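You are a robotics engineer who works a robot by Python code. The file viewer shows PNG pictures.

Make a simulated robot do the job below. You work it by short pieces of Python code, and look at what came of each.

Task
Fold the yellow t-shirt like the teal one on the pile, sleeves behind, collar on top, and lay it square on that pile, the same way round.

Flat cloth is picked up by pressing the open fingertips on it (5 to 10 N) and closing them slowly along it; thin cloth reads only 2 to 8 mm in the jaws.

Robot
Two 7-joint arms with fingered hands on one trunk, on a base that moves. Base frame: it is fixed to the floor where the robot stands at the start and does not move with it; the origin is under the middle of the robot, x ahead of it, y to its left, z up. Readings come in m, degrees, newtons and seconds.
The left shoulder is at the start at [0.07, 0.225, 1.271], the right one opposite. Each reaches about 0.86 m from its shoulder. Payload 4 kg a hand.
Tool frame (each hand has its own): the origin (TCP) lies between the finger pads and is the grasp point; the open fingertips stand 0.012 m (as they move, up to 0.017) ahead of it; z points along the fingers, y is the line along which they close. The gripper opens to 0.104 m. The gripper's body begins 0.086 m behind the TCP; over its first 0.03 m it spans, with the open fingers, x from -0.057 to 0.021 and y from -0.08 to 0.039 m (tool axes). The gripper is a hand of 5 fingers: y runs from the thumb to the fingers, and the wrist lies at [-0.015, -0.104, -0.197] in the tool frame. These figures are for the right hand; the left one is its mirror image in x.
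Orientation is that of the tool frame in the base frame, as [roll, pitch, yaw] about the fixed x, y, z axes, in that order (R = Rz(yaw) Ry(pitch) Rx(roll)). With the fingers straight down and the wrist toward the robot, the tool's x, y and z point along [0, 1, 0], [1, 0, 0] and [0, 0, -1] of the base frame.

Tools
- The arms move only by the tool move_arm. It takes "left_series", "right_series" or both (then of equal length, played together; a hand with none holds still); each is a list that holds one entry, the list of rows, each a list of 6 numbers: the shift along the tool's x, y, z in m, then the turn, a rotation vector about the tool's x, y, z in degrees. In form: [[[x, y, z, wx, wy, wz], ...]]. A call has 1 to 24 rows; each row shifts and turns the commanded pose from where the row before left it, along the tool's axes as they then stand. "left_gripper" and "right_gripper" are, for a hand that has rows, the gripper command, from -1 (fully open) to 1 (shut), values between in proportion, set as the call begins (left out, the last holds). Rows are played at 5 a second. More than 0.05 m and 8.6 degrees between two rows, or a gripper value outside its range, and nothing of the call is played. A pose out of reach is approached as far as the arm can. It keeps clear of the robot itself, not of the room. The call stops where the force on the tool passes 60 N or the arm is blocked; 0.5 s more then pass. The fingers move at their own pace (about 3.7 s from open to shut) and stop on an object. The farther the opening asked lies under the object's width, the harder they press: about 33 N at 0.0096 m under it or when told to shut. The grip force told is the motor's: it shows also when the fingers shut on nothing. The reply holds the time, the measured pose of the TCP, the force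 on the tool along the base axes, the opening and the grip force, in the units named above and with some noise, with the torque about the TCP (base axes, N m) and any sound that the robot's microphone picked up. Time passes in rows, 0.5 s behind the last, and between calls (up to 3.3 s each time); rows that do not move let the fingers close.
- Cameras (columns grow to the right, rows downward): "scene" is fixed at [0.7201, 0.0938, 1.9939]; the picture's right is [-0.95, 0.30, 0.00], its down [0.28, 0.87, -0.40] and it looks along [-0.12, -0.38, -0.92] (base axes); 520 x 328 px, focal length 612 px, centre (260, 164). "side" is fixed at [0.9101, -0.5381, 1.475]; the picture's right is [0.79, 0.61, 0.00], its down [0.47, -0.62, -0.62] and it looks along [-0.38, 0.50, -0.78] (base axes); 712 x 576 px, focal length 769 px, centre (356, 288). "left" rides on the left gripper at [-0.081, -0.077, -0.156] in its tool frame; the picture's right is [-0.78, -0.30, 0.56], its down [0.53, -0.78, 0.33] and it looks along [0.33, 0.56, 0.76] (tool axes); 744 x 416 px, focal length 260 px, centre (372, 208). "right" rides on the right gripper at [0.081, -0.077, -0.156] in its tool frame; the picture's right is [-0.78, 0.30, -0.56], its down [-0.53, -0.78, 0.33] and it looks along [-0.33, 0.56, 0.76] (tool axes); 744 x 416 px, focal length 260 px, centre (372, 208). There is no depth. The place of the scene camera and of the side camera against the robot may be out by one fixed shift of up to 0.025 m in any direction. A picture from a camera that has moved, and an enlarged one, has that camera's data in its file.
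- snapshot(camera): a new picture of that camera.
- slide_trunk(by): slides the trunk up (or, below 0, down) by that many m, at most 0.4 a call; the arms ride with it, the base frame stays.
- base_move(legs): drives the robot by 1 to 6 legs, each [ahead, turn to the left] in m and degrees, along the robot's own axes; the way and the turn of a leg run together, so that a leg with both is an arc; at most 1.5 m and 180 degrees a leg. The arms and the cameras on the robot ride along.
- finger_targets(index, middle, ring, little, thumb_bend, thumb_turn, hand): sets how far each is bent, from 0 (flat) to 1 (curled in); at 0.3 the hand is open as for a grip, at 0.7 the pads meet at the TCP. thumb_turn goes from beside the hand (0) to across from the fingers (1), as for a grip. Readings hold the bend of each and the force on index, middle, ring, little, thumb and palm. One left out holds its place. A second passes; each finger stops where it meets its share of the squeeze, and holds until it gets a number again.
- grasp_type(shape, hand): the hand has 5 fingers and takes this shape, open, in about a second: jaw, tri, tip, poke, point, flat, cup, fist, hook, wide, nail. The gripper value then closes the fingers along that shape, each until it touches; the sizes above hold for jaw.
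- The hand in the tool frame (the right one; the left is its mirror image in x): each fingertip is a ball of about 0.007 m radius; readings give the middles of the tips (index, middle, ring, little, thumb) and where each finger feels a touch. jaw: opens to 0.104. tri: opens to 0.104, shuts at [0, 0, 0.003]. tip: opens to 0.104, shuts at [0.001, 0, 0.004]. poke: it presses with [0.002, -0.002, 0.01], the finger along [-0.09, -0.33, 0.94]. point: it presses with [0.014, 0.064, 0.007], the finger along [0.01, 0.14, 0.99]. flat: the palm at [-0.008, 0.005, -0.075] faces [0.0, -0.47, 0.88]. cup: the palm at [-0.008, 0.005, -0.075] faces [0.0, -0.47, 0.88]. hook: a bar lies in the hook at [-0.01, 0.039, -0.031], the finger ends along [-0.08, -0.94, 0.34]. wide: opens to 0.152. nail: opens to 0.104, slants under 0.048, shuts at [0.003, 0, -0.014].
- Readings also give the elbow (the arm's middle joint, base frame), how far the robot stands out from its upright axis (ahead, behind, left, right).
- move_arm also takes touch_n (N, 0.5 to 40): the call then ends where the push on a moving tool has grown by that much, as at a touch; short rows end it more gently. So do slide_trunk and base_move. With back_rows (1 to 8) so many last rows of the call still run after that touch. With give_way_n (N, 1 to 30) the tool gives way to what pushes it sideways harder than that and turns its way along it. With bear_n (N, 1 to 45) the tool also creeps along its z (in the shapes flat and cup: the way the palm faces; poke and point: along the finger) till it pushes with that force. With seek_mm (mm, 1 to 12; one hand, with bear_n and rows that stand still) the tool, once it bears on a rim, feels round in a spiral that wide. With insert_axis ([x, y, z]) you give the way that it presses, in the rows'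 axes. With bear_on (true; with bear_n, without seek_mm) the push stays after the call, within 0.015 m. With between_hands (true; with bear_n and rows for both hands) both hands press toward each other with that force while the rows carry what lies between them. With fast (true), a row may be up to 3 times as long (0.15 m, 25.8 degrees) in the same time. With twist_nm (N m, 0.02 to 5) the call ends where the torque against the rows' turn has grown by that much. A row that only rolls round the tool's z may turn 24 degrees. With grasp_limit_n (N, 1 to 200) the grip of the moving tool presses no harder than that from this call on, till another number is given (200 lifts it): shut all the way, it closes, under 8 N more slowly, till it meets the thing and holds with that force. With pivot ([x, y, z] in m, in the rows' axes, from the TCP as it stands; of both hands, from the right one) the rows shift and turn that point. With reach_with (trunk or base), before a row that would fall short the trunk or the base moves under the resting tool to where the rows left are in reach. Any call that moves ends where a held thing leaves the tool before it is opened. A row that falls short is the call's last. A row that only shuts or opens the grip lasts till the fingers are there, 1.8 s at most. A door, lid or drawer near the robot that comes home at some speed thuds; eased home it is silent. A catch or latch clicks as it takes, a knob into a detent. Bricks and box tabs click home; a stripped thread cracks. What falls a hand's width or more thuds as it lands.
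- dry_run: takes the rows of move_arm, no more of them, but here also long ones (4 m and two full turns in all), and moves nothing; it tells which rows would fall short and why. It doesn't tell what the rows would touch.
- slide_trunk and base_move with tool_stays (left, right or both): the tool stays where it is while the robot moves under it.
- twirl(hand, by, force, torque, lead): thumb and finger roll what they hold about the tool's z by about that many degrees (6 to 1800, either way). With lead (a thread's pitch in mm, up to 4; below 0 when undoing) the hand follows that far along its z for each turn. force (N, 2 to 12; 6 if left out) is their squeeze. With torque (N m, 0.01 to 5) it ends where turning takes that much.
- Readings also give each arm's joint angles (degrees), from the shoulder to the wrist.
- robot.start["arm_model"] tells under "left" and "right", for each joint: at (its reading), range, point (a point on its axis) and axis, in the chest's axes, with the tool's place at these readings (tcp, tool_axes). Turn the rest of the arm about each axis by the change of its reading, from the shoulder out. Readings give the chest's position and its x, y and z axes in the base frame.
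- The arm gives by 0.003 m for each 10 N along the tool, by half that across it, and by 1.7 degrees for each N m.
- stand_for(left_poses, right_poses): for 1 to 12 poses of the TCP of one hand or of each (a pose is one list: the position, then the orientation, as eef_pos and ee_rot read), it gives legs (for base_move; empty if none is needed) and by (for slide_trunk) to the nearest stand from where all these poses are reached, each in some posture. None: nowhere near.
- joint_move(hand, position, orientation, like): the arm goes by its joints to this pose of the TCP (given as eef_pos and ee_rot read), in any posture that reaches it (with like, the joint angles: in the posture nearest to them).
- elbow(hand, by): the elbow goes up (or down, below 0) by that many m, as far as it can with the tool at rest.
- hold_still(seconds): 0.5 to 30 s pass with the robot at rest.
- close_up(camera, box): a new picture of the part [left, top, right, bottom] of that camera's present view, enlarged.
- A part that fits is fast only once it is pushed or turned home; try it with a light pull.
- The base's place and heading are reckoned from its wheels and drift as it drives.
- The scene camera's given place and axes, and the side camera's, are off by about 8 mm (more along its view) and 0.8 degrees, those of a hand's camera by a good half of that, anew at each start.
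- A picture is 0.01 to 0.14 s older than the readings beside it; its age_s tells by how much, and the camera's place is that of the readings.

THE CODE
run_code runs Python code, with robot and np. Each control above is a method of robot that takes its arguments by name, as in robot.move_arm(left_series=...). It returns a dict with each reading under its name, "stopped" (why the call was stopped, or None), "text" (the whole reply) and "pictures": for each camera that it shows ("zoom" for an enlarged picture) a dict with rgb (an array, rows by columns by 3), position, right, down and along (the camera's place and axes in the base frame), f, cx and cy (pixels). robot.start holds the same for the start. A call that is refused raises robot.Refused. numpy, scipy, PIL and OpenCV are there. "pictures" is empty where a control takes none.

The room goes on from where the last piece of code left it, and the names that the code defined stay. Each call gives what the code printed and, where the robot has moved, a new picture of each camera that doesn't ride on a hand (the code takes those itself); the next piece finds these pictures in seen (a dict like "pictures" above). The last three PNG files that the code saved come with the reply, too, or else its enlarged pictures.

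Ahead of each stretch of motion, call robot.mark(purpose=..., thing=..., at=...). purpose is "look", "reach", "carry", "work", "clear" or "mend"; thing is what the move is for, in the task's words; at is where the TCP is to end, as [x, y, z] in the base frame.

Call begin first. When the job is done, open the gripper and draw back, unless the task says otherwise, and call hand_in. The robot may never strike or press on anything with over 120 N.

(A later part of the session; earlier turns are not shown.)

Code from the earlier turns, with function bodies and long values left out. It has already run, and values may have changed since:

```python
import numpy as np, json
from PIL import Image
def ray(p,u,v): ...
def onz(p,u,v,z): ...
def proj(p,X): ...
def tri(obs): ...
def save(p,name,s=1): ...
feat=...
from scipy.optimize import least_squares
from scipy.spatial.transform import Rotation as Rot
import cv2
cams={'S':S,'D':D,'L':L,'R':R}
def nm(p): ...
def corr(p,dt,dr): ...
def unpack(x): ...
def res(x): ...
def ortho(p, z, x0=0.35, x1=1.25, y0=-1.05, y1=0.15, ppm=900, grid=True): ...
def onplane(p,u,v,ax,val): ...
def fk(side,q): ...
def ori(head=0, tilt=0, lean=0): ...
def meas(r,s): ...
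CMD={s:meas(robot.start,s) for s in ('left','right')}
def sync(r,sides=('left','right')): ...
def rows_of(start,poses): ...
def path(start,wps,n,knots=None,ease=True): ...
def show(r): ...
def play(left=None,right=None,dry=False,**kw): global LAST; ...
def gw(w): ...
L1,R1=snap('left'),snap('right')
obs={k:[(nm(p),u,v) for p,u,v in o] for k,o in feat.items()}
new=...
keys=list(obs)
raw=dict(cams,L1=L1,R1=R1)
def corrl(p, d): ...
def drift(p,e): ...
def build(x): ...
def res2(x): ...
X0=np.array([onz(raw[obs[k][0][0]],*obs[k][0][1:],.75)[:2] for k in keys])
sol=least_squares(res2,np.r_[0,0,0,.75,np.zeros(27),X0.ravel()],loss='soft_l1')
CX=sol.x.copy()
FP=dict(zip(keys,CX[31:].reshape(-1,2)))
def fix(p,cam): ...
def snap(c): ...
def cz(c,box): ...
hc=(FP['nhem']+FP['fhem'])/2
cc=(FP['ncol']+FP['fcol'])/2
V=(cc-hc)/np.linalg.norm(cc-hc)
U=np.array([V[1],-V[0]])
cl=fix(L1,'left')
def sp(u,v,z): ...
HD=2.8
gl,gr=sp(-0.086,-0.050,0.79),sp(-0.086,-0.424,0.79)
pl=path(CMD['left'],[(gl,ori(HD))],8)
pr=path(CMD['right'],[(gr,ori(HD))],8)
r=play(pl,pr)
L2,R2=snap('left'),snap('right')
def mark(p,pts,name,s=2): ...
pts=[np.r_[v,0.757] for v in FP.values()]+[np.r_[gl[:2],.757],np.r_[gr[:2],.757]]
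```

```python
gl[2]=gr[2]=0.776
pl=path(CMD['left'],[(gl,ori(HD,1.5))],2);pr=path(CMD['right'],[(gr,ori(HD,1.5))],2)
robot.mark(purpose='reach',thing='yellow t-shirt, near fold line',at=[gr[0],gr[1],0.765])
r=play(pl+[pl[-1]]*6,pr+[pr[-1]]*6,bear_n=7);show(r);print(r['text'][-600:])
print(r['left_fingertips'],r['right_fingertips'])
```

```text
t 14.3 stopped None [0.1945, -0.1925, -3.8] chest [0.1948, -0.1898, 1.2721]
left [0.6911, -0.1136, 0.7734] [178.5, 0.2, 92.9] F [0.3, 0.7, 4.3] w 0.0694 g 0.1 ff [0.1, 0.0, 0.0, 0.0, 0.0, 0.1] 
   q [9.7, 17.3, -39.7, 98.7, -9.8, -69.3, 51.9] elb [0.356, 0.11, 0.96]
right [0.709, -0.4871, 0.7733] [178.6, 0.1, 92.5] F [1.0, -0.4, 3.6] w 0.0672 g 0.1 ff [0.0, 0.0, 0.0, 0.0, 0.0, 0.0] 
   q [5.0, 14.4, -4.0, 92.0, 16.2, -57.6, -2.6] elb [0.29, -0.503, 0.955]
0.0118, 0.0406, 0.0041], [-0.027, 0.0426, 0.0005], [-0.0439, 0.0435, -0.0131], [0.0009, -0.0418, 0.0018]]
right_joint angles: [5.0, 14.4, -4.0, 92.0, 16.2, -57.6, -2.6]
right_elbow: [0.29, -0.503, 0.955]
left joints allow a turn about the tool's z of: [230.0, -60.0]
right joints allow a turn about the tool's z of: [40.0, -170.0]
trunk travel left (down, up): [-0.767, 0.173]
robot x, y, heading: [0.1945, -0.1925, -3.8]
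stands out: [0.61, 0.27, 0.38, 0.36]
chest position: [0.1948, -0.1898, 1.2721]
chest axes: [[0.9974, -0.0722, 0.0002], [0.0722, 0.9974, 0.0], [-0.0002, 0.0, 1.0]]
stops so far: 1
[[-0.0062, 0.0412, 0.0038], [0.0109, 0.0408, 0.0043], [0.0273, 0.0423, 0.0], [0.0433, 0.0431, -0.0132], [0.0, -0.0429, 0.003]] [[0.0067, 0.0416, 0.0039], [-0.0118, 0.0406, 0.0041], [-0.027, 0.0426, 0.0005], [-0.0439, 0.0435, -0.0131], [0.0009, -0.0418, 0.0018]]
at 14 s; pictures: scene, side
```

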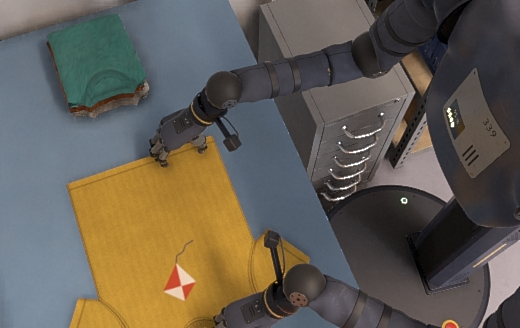

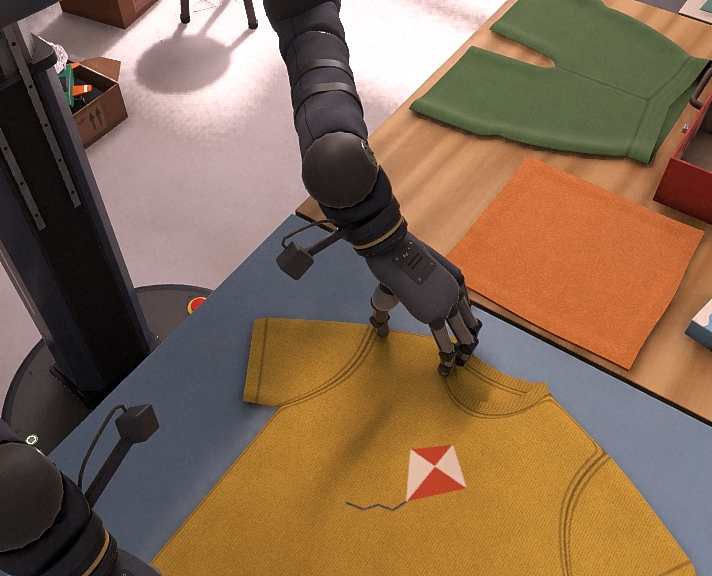

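```python
gl[2]=gr[2]=0.766
pl=path(CMD['left'],[(gl,ori(HD,1.5))],3);pr=path(CMD['right'],[(gr,ori(HD,1.5))],3)
r=play(pl+[pl[-1]]*6,pr+[pr[-1]]*6,bear_n=10);show(r);print(r['text'][-300:])
print(r['left_fingertips'],r['right_fingertips'])
```

```text
t 16.6 stopped None [0.1945, -0.1925, -3.8] chest [0.1935, -0.1894, 1.2721]
left [0.6905, -0.1138, 0.7726] [178.5, -0.1, 92.8] F [1.6, 0.5, 10.7] w 0.067 g 0.0 ff [0.1, 0.1, 0.0, 0.1, 0.0, 0.0] 
   q [9.7, 17.0, -39.8, 98.3, -10.0, -69.3, 51.7] elb [0.356, 0.109, 0.96]
right [0.7099, -0.4865, 0.7728] [178.6, 0.0, 92.9] F [-0.1, 0.3, 8.7] w 0.046 g 0.1 ff [0.1, 0.0, 0.1, 0.1, 0.1, 0.1] 
   q [5.4, 14.6, -4.3, 91.4, 16.8, -57.4, -3.0] elb [0.292, -0.504, 0.956]
l's z of: [40.0, -160.0]
trunk travel left (down, up): [-0.767, 0.173]
robot x, y, heading: [0.1945, -0.1925, -3.8]
stands out: [0.6, 0.27, 0.38, 0.36]
chest position: [0.1935, -0.1894, 1.2721]
chest axes: [[0.9974, -0.0721, 0.0014], [0.0721, 0.9974, -0.0002], [-0.0014, 0.0003, 1.0]]
stops so far: 1
[[-0.0062, 0.0412, 0.0038], [0.0106, 0.0408, 0.0034], [0.0273, 0.0423, 0.0], [0.0433, 0.0431, -0.0132], [0.0, -0.0429, 0.003]] [[0.0059, 0.0298, 0.0035], [-0.0109, 0.0304, 0.0049], [-0.0268, 0.0256, 0.0001], [-0.0426, 0.027, -0.0121], [0.0001, -0.0308, 0.0038]]
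at 17 s; pictures: scene, side
```

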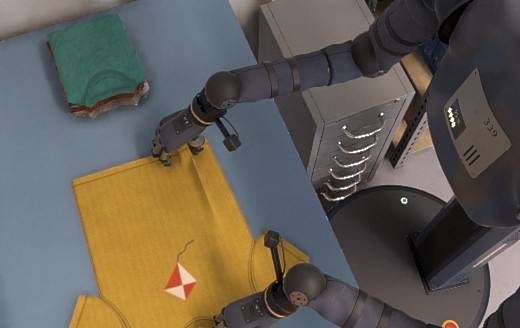

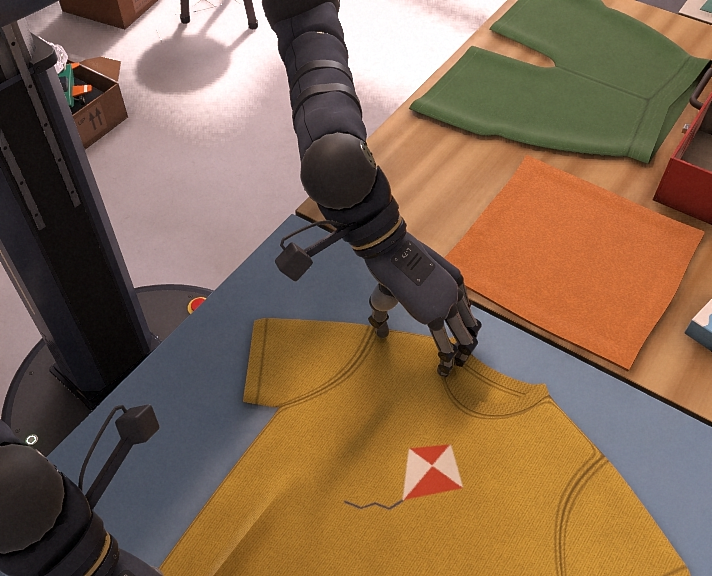

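```python
robot.mark(purpose='work',thing='yellow t-shirt, pinch on the near fold line',at=list(CMD['right'][0]))
r=play([CMD['left']]*14,[CMD['right']]*14,bear_n=8,left_gripper=1,right_gripper=1);show(r);print(r['text'][-300:])
print(r['left_fingertips'],r['right_fingertips'])
save(cz('left',[250,130,500,370]),'a.png',1.4);save(cz('right',[250,130,500,400]),'b.png',1.4)
```

```text
t 22.5 stopped None [0.1945, -0.1925, -3.8] chest [0.1936, -0.1894, 1.2721]
left [0.6905, -0.1138, 0.7735] [178.2, -0.1, 92.9] F [-0.6, 1.7, 8.2] w 0.0 g 33.4 ff [0.0, 0.0, 0.0, 0.0, 0.1, 0.0] 
   q [9.5, 17.0, -39.8, 98.6, -10.5, -69.3, 51.9] elb [0.355, 0.109, 0.96]
right [0.7096, -0.4865, 0.7731] [178.0, 0.0, 92.9] F [-0.1, -0.4, 7.8] w 0.0036 g 32.9 ff [0.1, 0.1, 0.0, 0.0, 0.0, 0.0] 
   q [4.9, 14.6, -4.1, 91.7, 16.9, -56.7, -3.1] elb [0.29, -0.504, 0.955]
's z of: [40.0, -170.0]
trunk travel left (down, up): [-0.767, 0.173]
robot x, y, heading: [0.1945, -0.1925, -3.8]
stands out: [0.58, 0.27, 0.38, 0.37]
chest position: [0.1936, -0.1894, 1.2721]
chest axes: [[0.9974, -0.0722, 0.0013], [0.0722, 0.9974, -0.0002], [-0.0013, 0.0003, 1.0]]
stops so far: 1
[[-0.0067, 0.0035, 0.004], [0.0088, 0.0036, 0.0045], [0.0267, 0.0004, 0.0015], [0.0431, 0.0007, -0.0123], [-0.0016, -0.0119, 0.0034]] [[0.0064, 0.015, 0.0051], [-0.0116, 0.0049, 0.0031], [-0.0266, 0.0036, 0.0002], [-0.0417, 0.0051, -0.0123], [0.004, 0.0026, -0.0013]]
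at 23 s; pictures: scene, side, a.png, b.png
```

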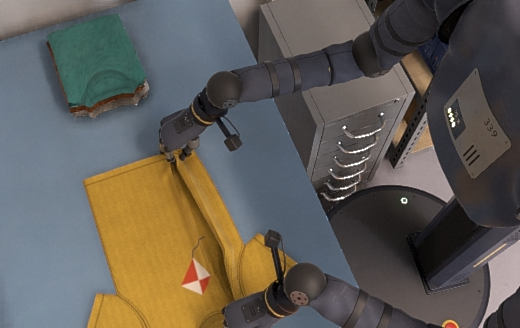

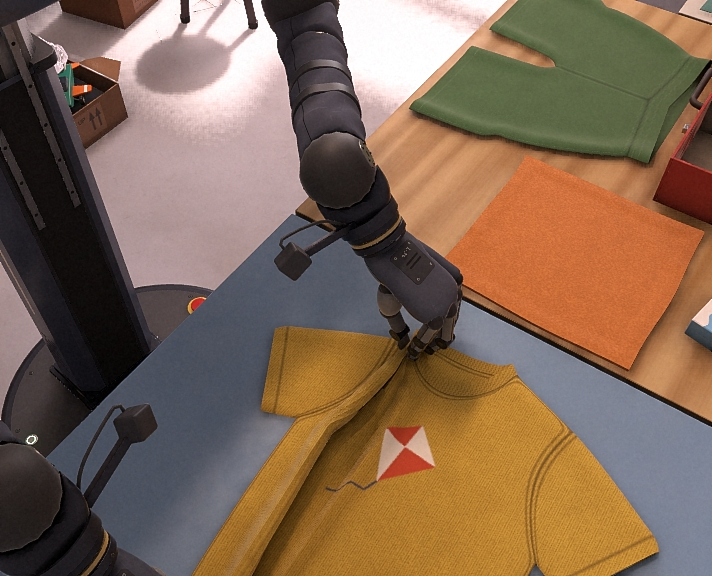

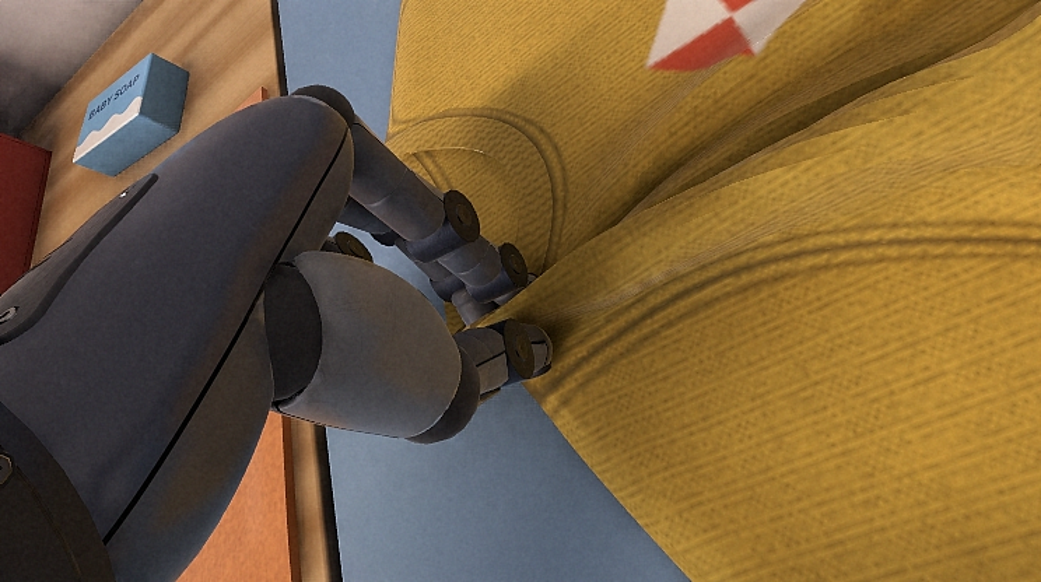

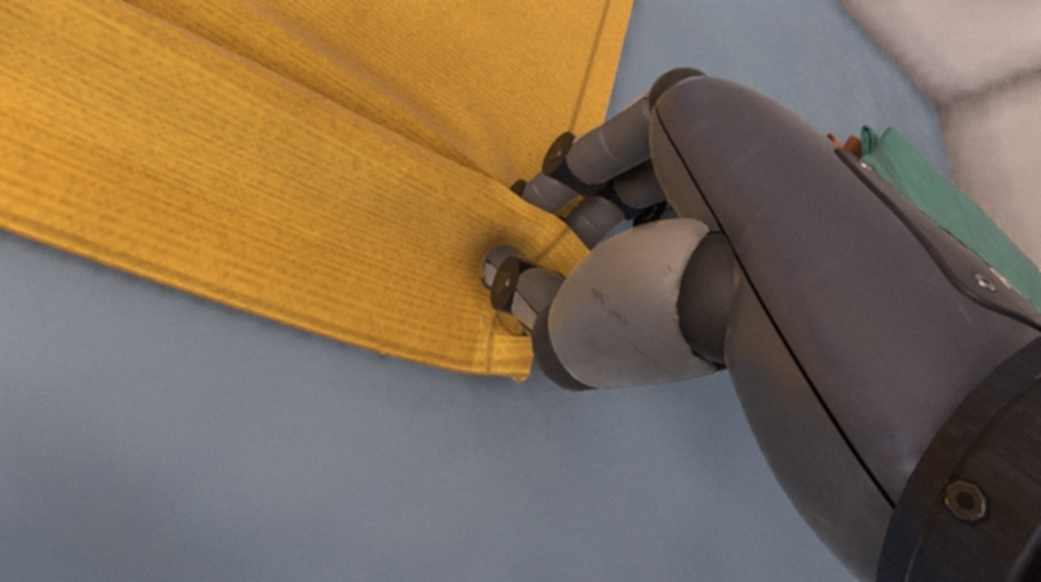

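```python
GL=CMD['left'][0].copy();GR=CMD['right'][0].copy()
U3=np.r_[U,0];V3=np.r_[V,0];Z3=np.array([0,0,1.])
def both(wps,n,knots=None,st=0.0,ease=True,head=None):
    h=HD if head is None else head
    pl=path(CMD['left'],[(GL+a*U3+b*Z3+st*V3,ori(h,t)) for a,b,t in wps],n,knots,ease)
    pr=path(CMD['right'],[(GR+a*U3+b*Z3-st*V3,ori(h,t)) for a,b,t in wps],n,knots,ease)
    return pl,pr
pl,pr=both([(0.005,0.03,2),(0.04,0.11,6),(0.085,0.17,10)],14,st=0.002)
play(pl,pr,dry=True)
robot.mark(purpose='work',thing='yellow t-shirt, fold the near side and sleeve behind',at=list(pr[-1][0]))
r=play(pl,pr);show(r)
save(snap('left'),'a.png',1.6);save(snap('right'),'b.png',1.6)
```

```text
left_series max step 0.017 0.9
right_series max step 0.017 0.9
every row is in reach
left 
t 25.8 stopped None [0.1945, -0.1925, -3.8] chest [0.1954, -0.1899, 1.2719]
left [0.7761, -0.1081, 0.9396] [170.6, -0.1, 92.5] F [-1.0, -1.3, -2.0] w 0.0 g 32.8 ff [0.0, 0.0, 0.0, 0.1, 0.0, 0.0] 
   q [25.2, 16.1, -34.2, 107.4, -3.1, -84.1, 42.3] elb [0.438, 0.099, 0.989]
right [0.7958, -0.4846, 0.9387] [170.4, 0.0, 93.1] F [0.5, 0.2, 0.7] w 0.003 g 32.8 ff [0.0, 0.1, 0.0, 0.1, 0.0, 0.0] 
   q [21.9, 15.5, -4.3, 98.3, 18.3, -72.0, 0.0] elb [0.379, -0.516, 0.984]
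at 26 s; pictures: scene, side, a.png, b.png
```

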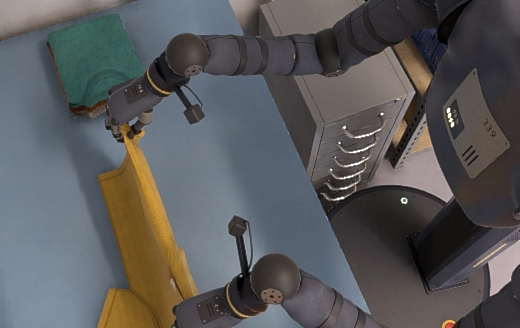

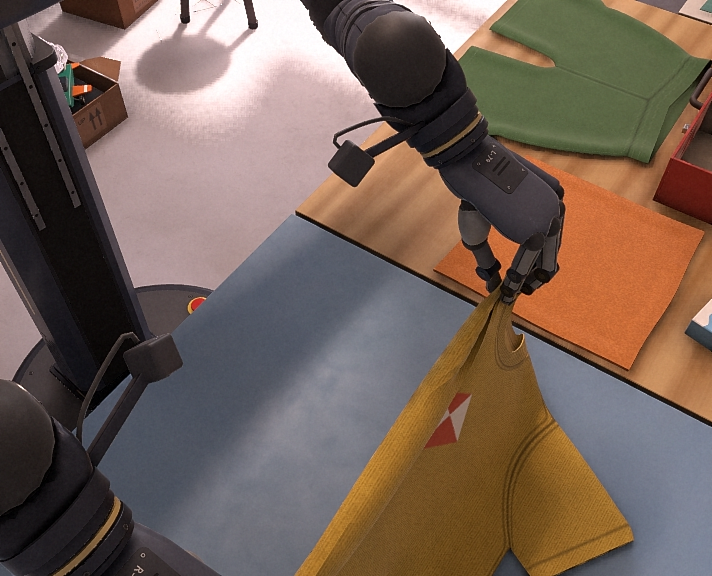

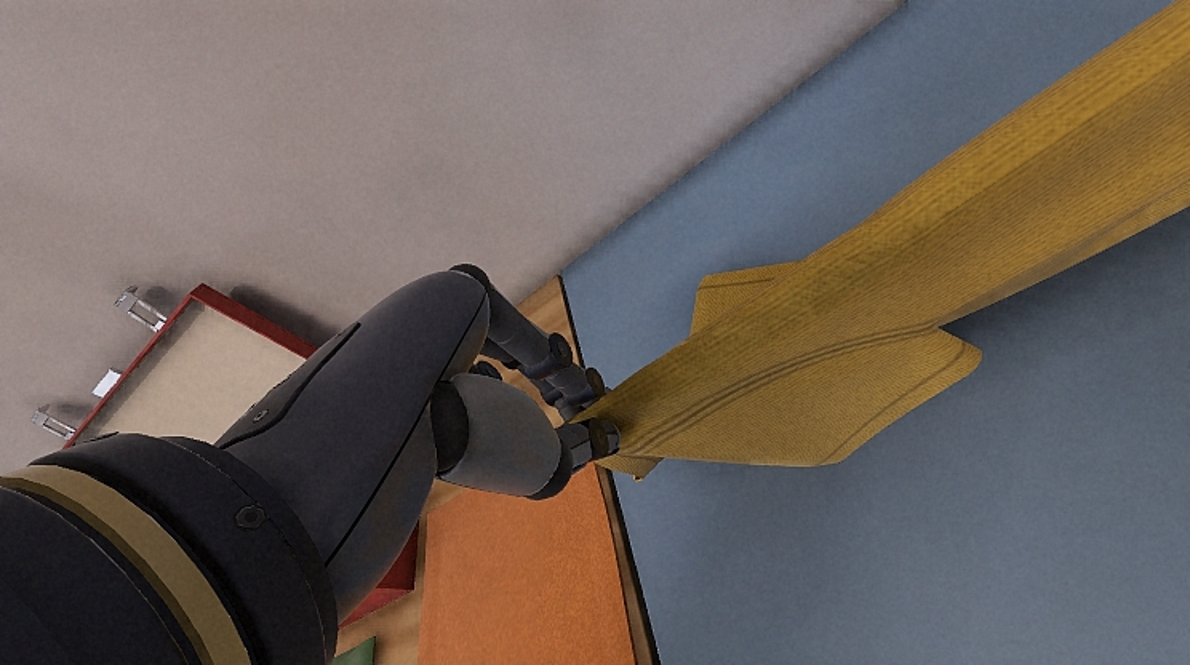

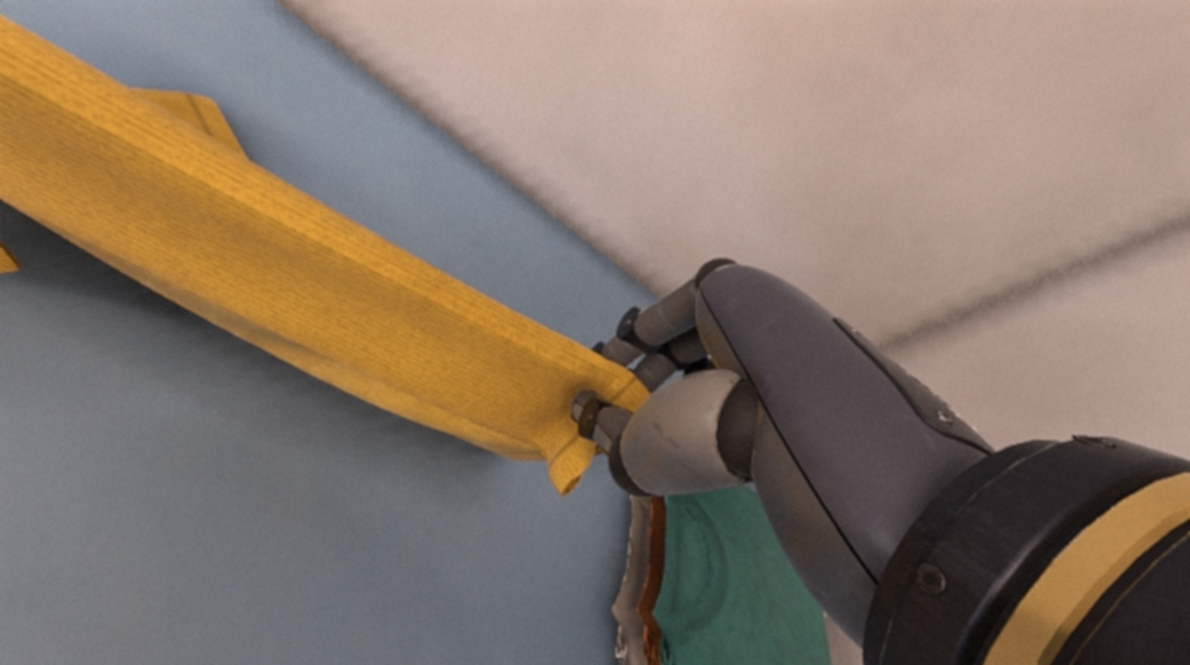

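```python
za=cz('right',[300,210,440,330]);save(za,'a.png',1.3)
zb=cz('scene',[70,100,230,328]);save(zb,'b.png',2.5)
zc=cz('side',[380,260,640,576]);save(zc,'c.png',1.5)
Ls=snap('left');Ss=snap('scene')
for u,v in [(830,465),(982,355),(940,325)]:
    print([onz(Ls,u/1.6,v/1.6,z).round(3) for z in (0.78,0.82,0.86)])
print(onz(Ss,99,175,0.76))
```

```text
[array([ 0.762, -0.177,  0.78 ]), array([ 0.75 , -0.179,  0.82 ]), array([ 0.738, -0.182,  0.86 ])]
[array([ 0.787, -0.28 ,  0.78 ]), array([ 0.772, -0.269,  0.82 ]), array([ 0.757, -0.258,  0.86 ])]
[array([ 0.815, -0.276,  0.78 ]), array([ 0.796, -0.265,  0.82 ]), array([ 0.777, -0.255,  0.86 ])]
[ 0.8922087  -0.50076099  0.76      ]
at 27 s; pictures: a.png, b.png, c.png
```

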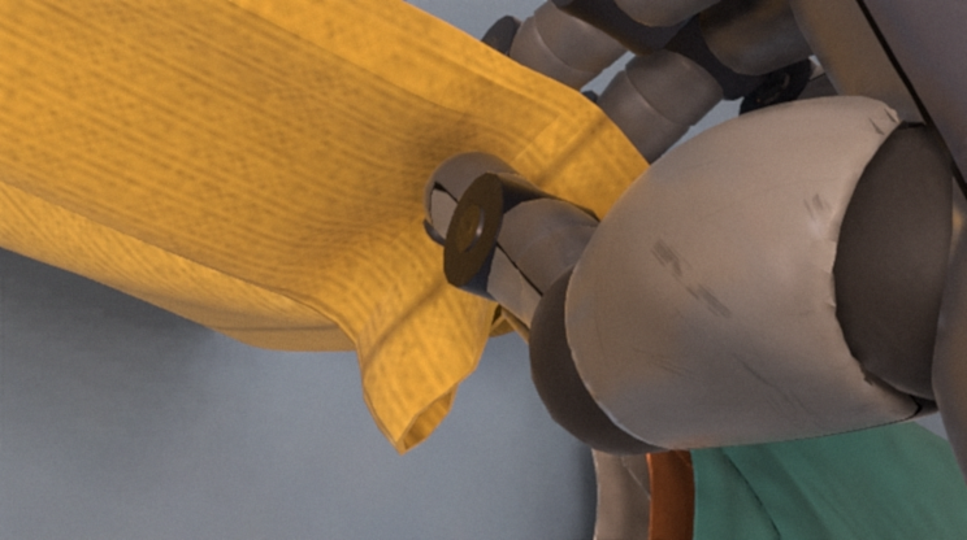

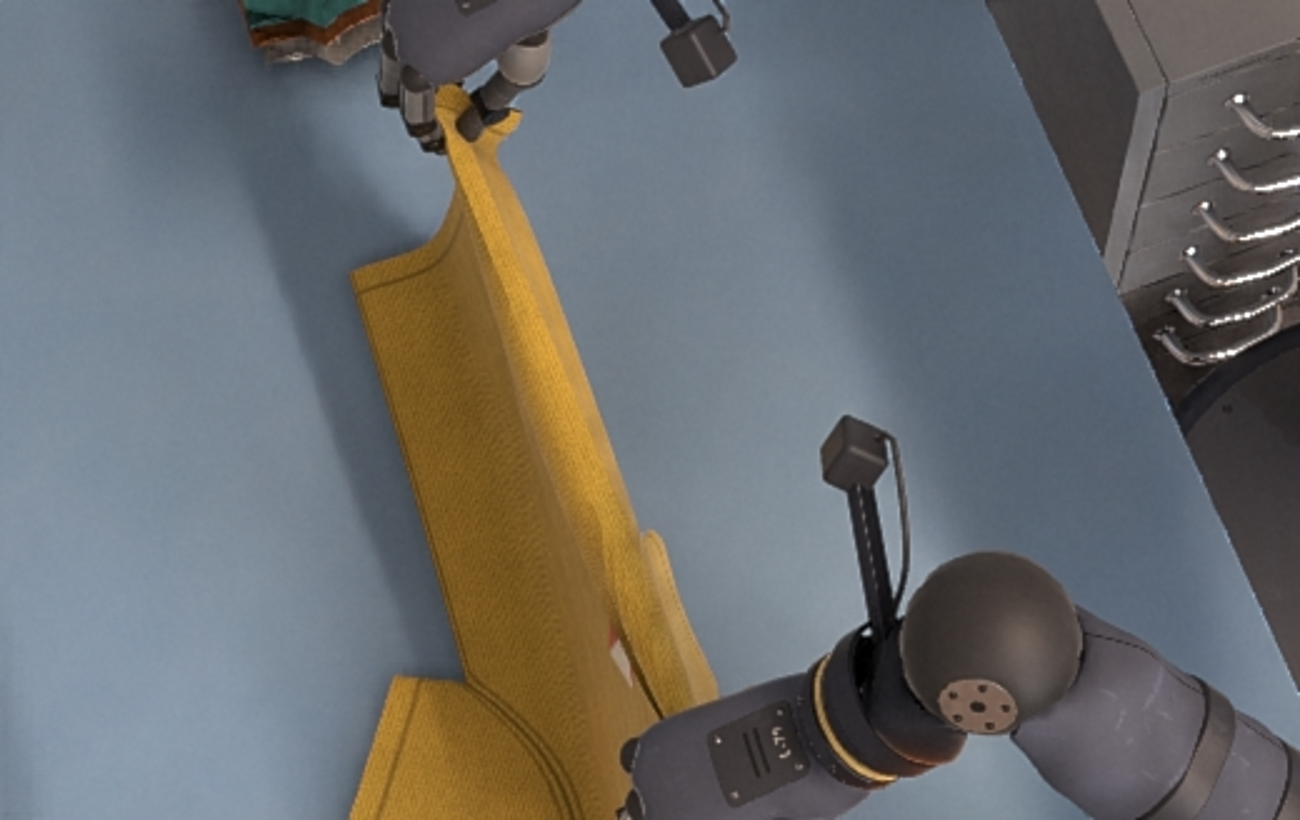

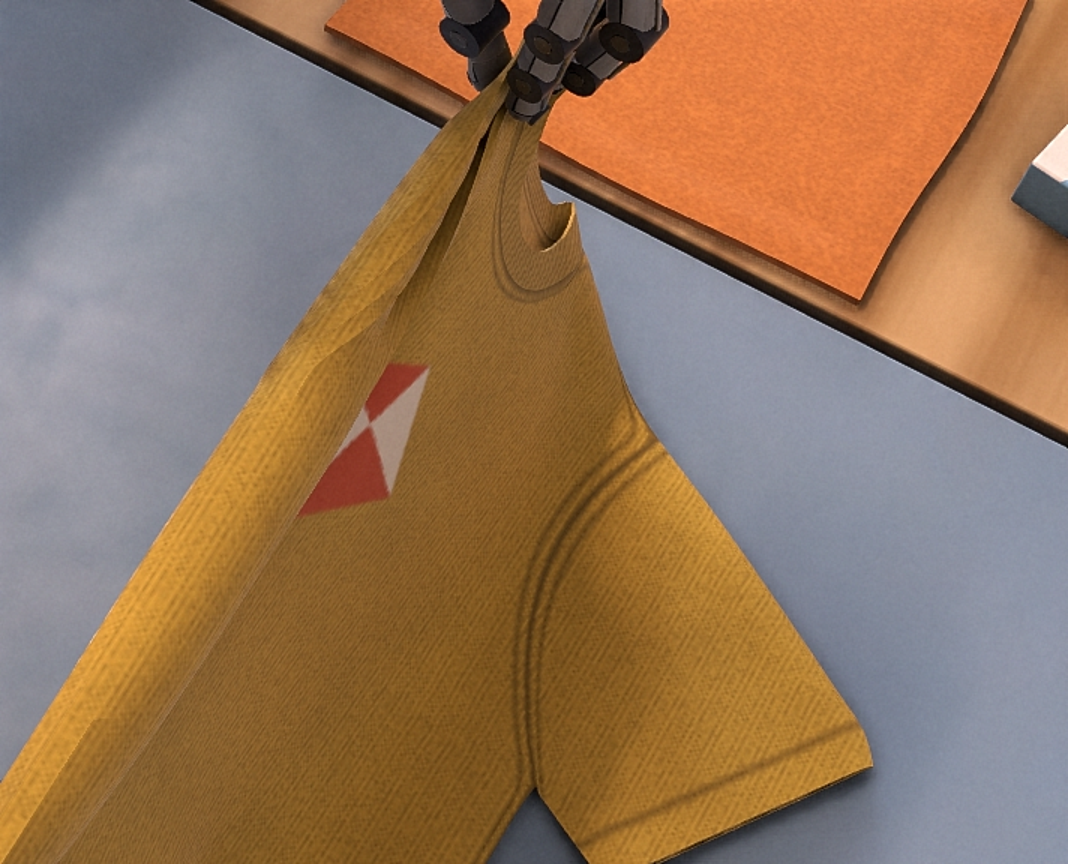

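```python
pl,pr=both([(0.072,0.125,14),(0.035,0.072,20),(0.003,0.036,26),(-0.032,0.017,30),(-0.068,0.009,30)],20,st=0.002)
play(pl,pr,dry=True)
robot.mark(purpose='work',thing='yellow t-shirt, fold the near side and sleeve behind',at=list(pr[-1][0]))
r=play(pl,pr);show(r)
save(snap('left'),'a.png',1.6);save(snap('right'),'b.png',1.6)
```

```text
left_series max step 0.015 1.7
right_series max step 0.015 1.7
every row is in reach
left 
t 31.0 stopped None [0.1945, -0.1925, -3.8] chest [0.1947, -0.1898, 1.2722]
left [0.6218, -0.1145, 0.7795] [150.3, 0.3, 92.4] F [3.7, 1.8, -0.1] w 0.0 g 33.2 ff [0.0, 0.0, 0.0, 0.0, 0.0, 0.1] 
   q [-11.1, 19.6, -45.0, 104.1, -61.0, -53.8, 82.3] elb [0.242, 0.13, 0.9599]
right [0.6411, -0.4925, 0.7789] [150.3, -0.1, 92.8] F [2.4, 0.4, 0.0] w 0.0014 g 32.7 ff [0.0, 0.0, 0.1, 0.1, 0.0, 0.0] 
   q [-20.2, 18.7, -1.9, 101.1, 23.8, -13.2, -7.0] elb [0.152, -0.518, 0.972]
at 31 s; pictures: scene, side, a.png, b.png
```

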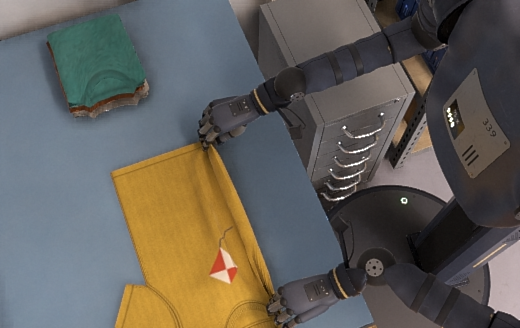

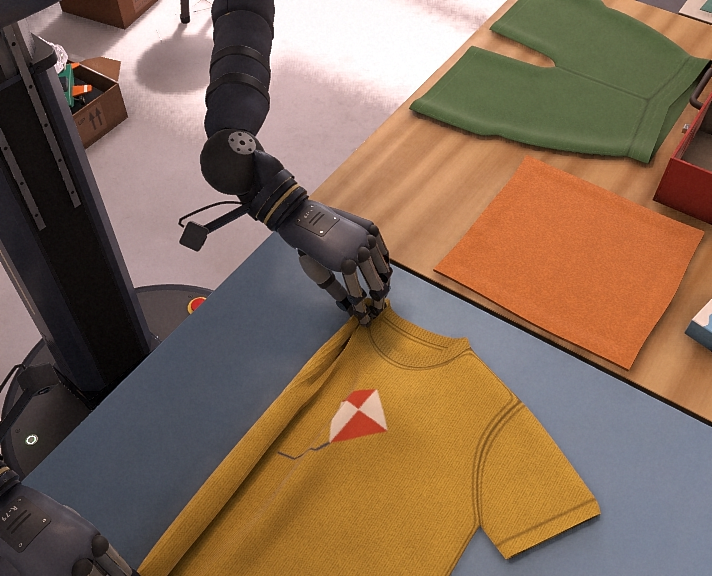

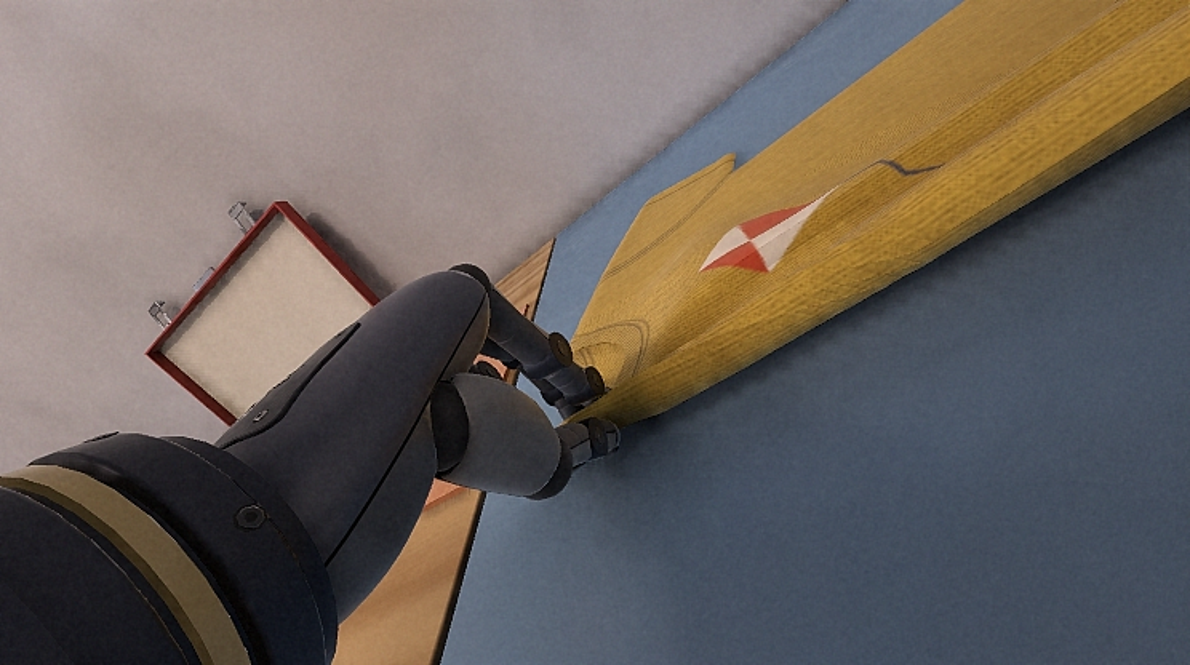

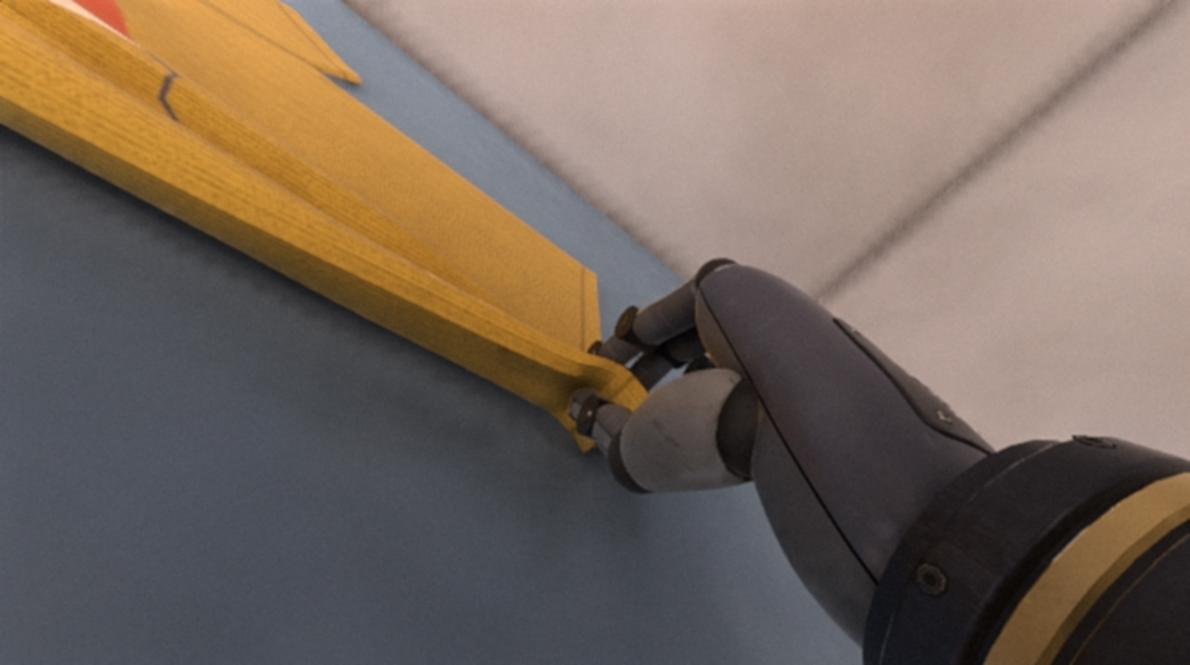

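```python
za=cz('right',[310,210,430,310]);save(za,'a.png',1.3)
zb=cz('scene',[170,110,260,190]);save(zb,'b.png',2)
zc=cz('side',[230,260,450,480]);save(zc,'c.png',1.5)
```

```text
at 31 s; pictures: a.png, b.png, c.png
```

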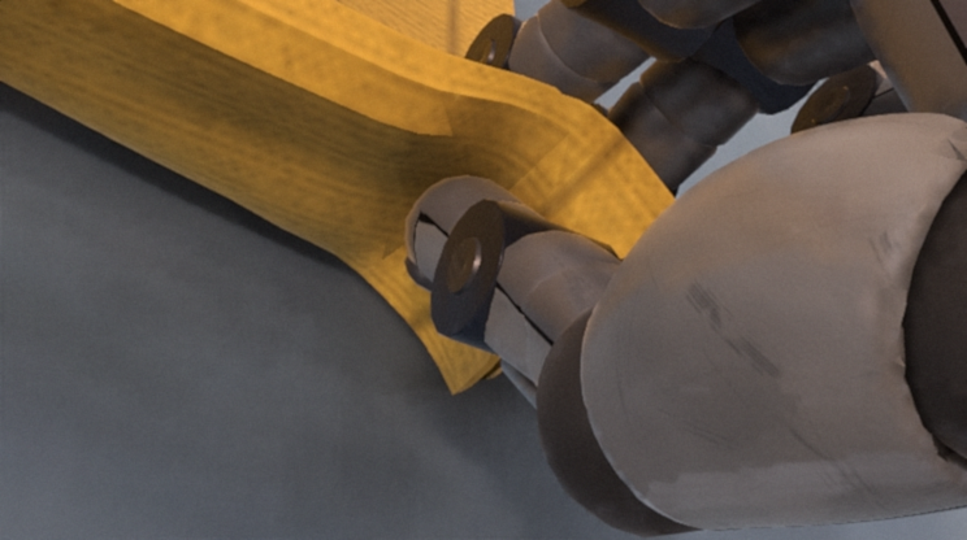

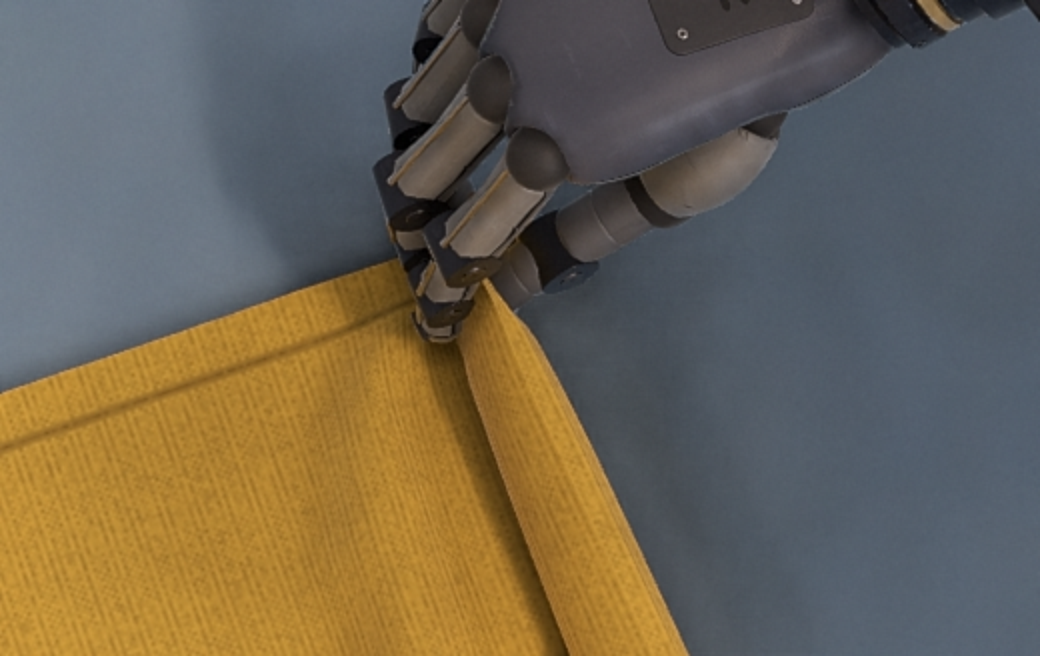

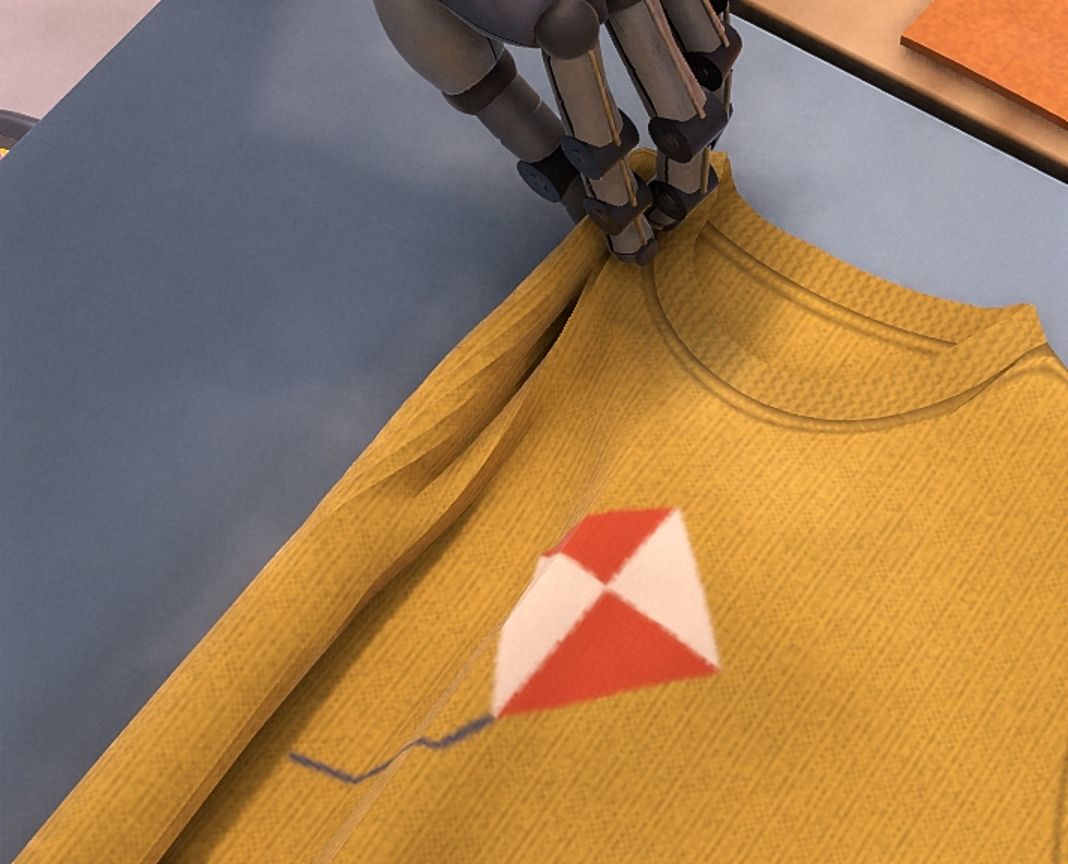

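```python
pl,pr=both([(-0.072,0.014,30),(-0.080,0.018,30),(-0.108,0.030,28),(-0.10,0.08,15)],14,knots=[0,2,6,10,14],st=0.002,ease=False)
robot.mark(purpose='clear',thing='yellow t-shirt',at=list(pr[-1][0]))
r=play(pl,pr,left_gripper=gw(0.045),right_gripper=gw(0.045));show(r)
def tops(z=0.765,box=(0.5,1.1,-0.6,0.02),ppm=1400):
    ims=[ortho(snap(c),z,*box,ppm) for c in ('scene','side')]
    Image.fromarray(np.hstack(ims)).save('c.png')
save(snap('left'),'a.png',1.6);save(snap('right'),'b.png',1.6);tops()
```

```text
t 34.4 stopped None [0.1945, -0.1925, -3.8] chest [0.1956, -0.1899, 1.2718]
left [0.5916, -0.1162, 0.8502] [165.4, 0.2, 92.6] F [0.1, -0.4, -0.2] w 0.0456 g 0.1 ff [0.1, 0.0, 0.1, 0.0, 0.0, 0.1] 
   q [-10.0, 19.7, -42.6, 125.0, -34.2, -72.8, 55.6] elb [0.248, 0.131, 0.959]
right [0.6105, -0.4949, 0.8499] [165.2, 0.2, 92.8] F [1.3, -0.2, 0.3] w 0.0452 g 0.0 ff [0.1, 0.0, 0.0, 0.1, 0.0, 0.0] 
   q [-20.2, 18.2, 5.0, 121.7, 20.6, -49.7, -2.0] elb [0.152, -0.517, 0.971]
at 34 s; pictures: scene, side, a.png, b.png, c.png
```

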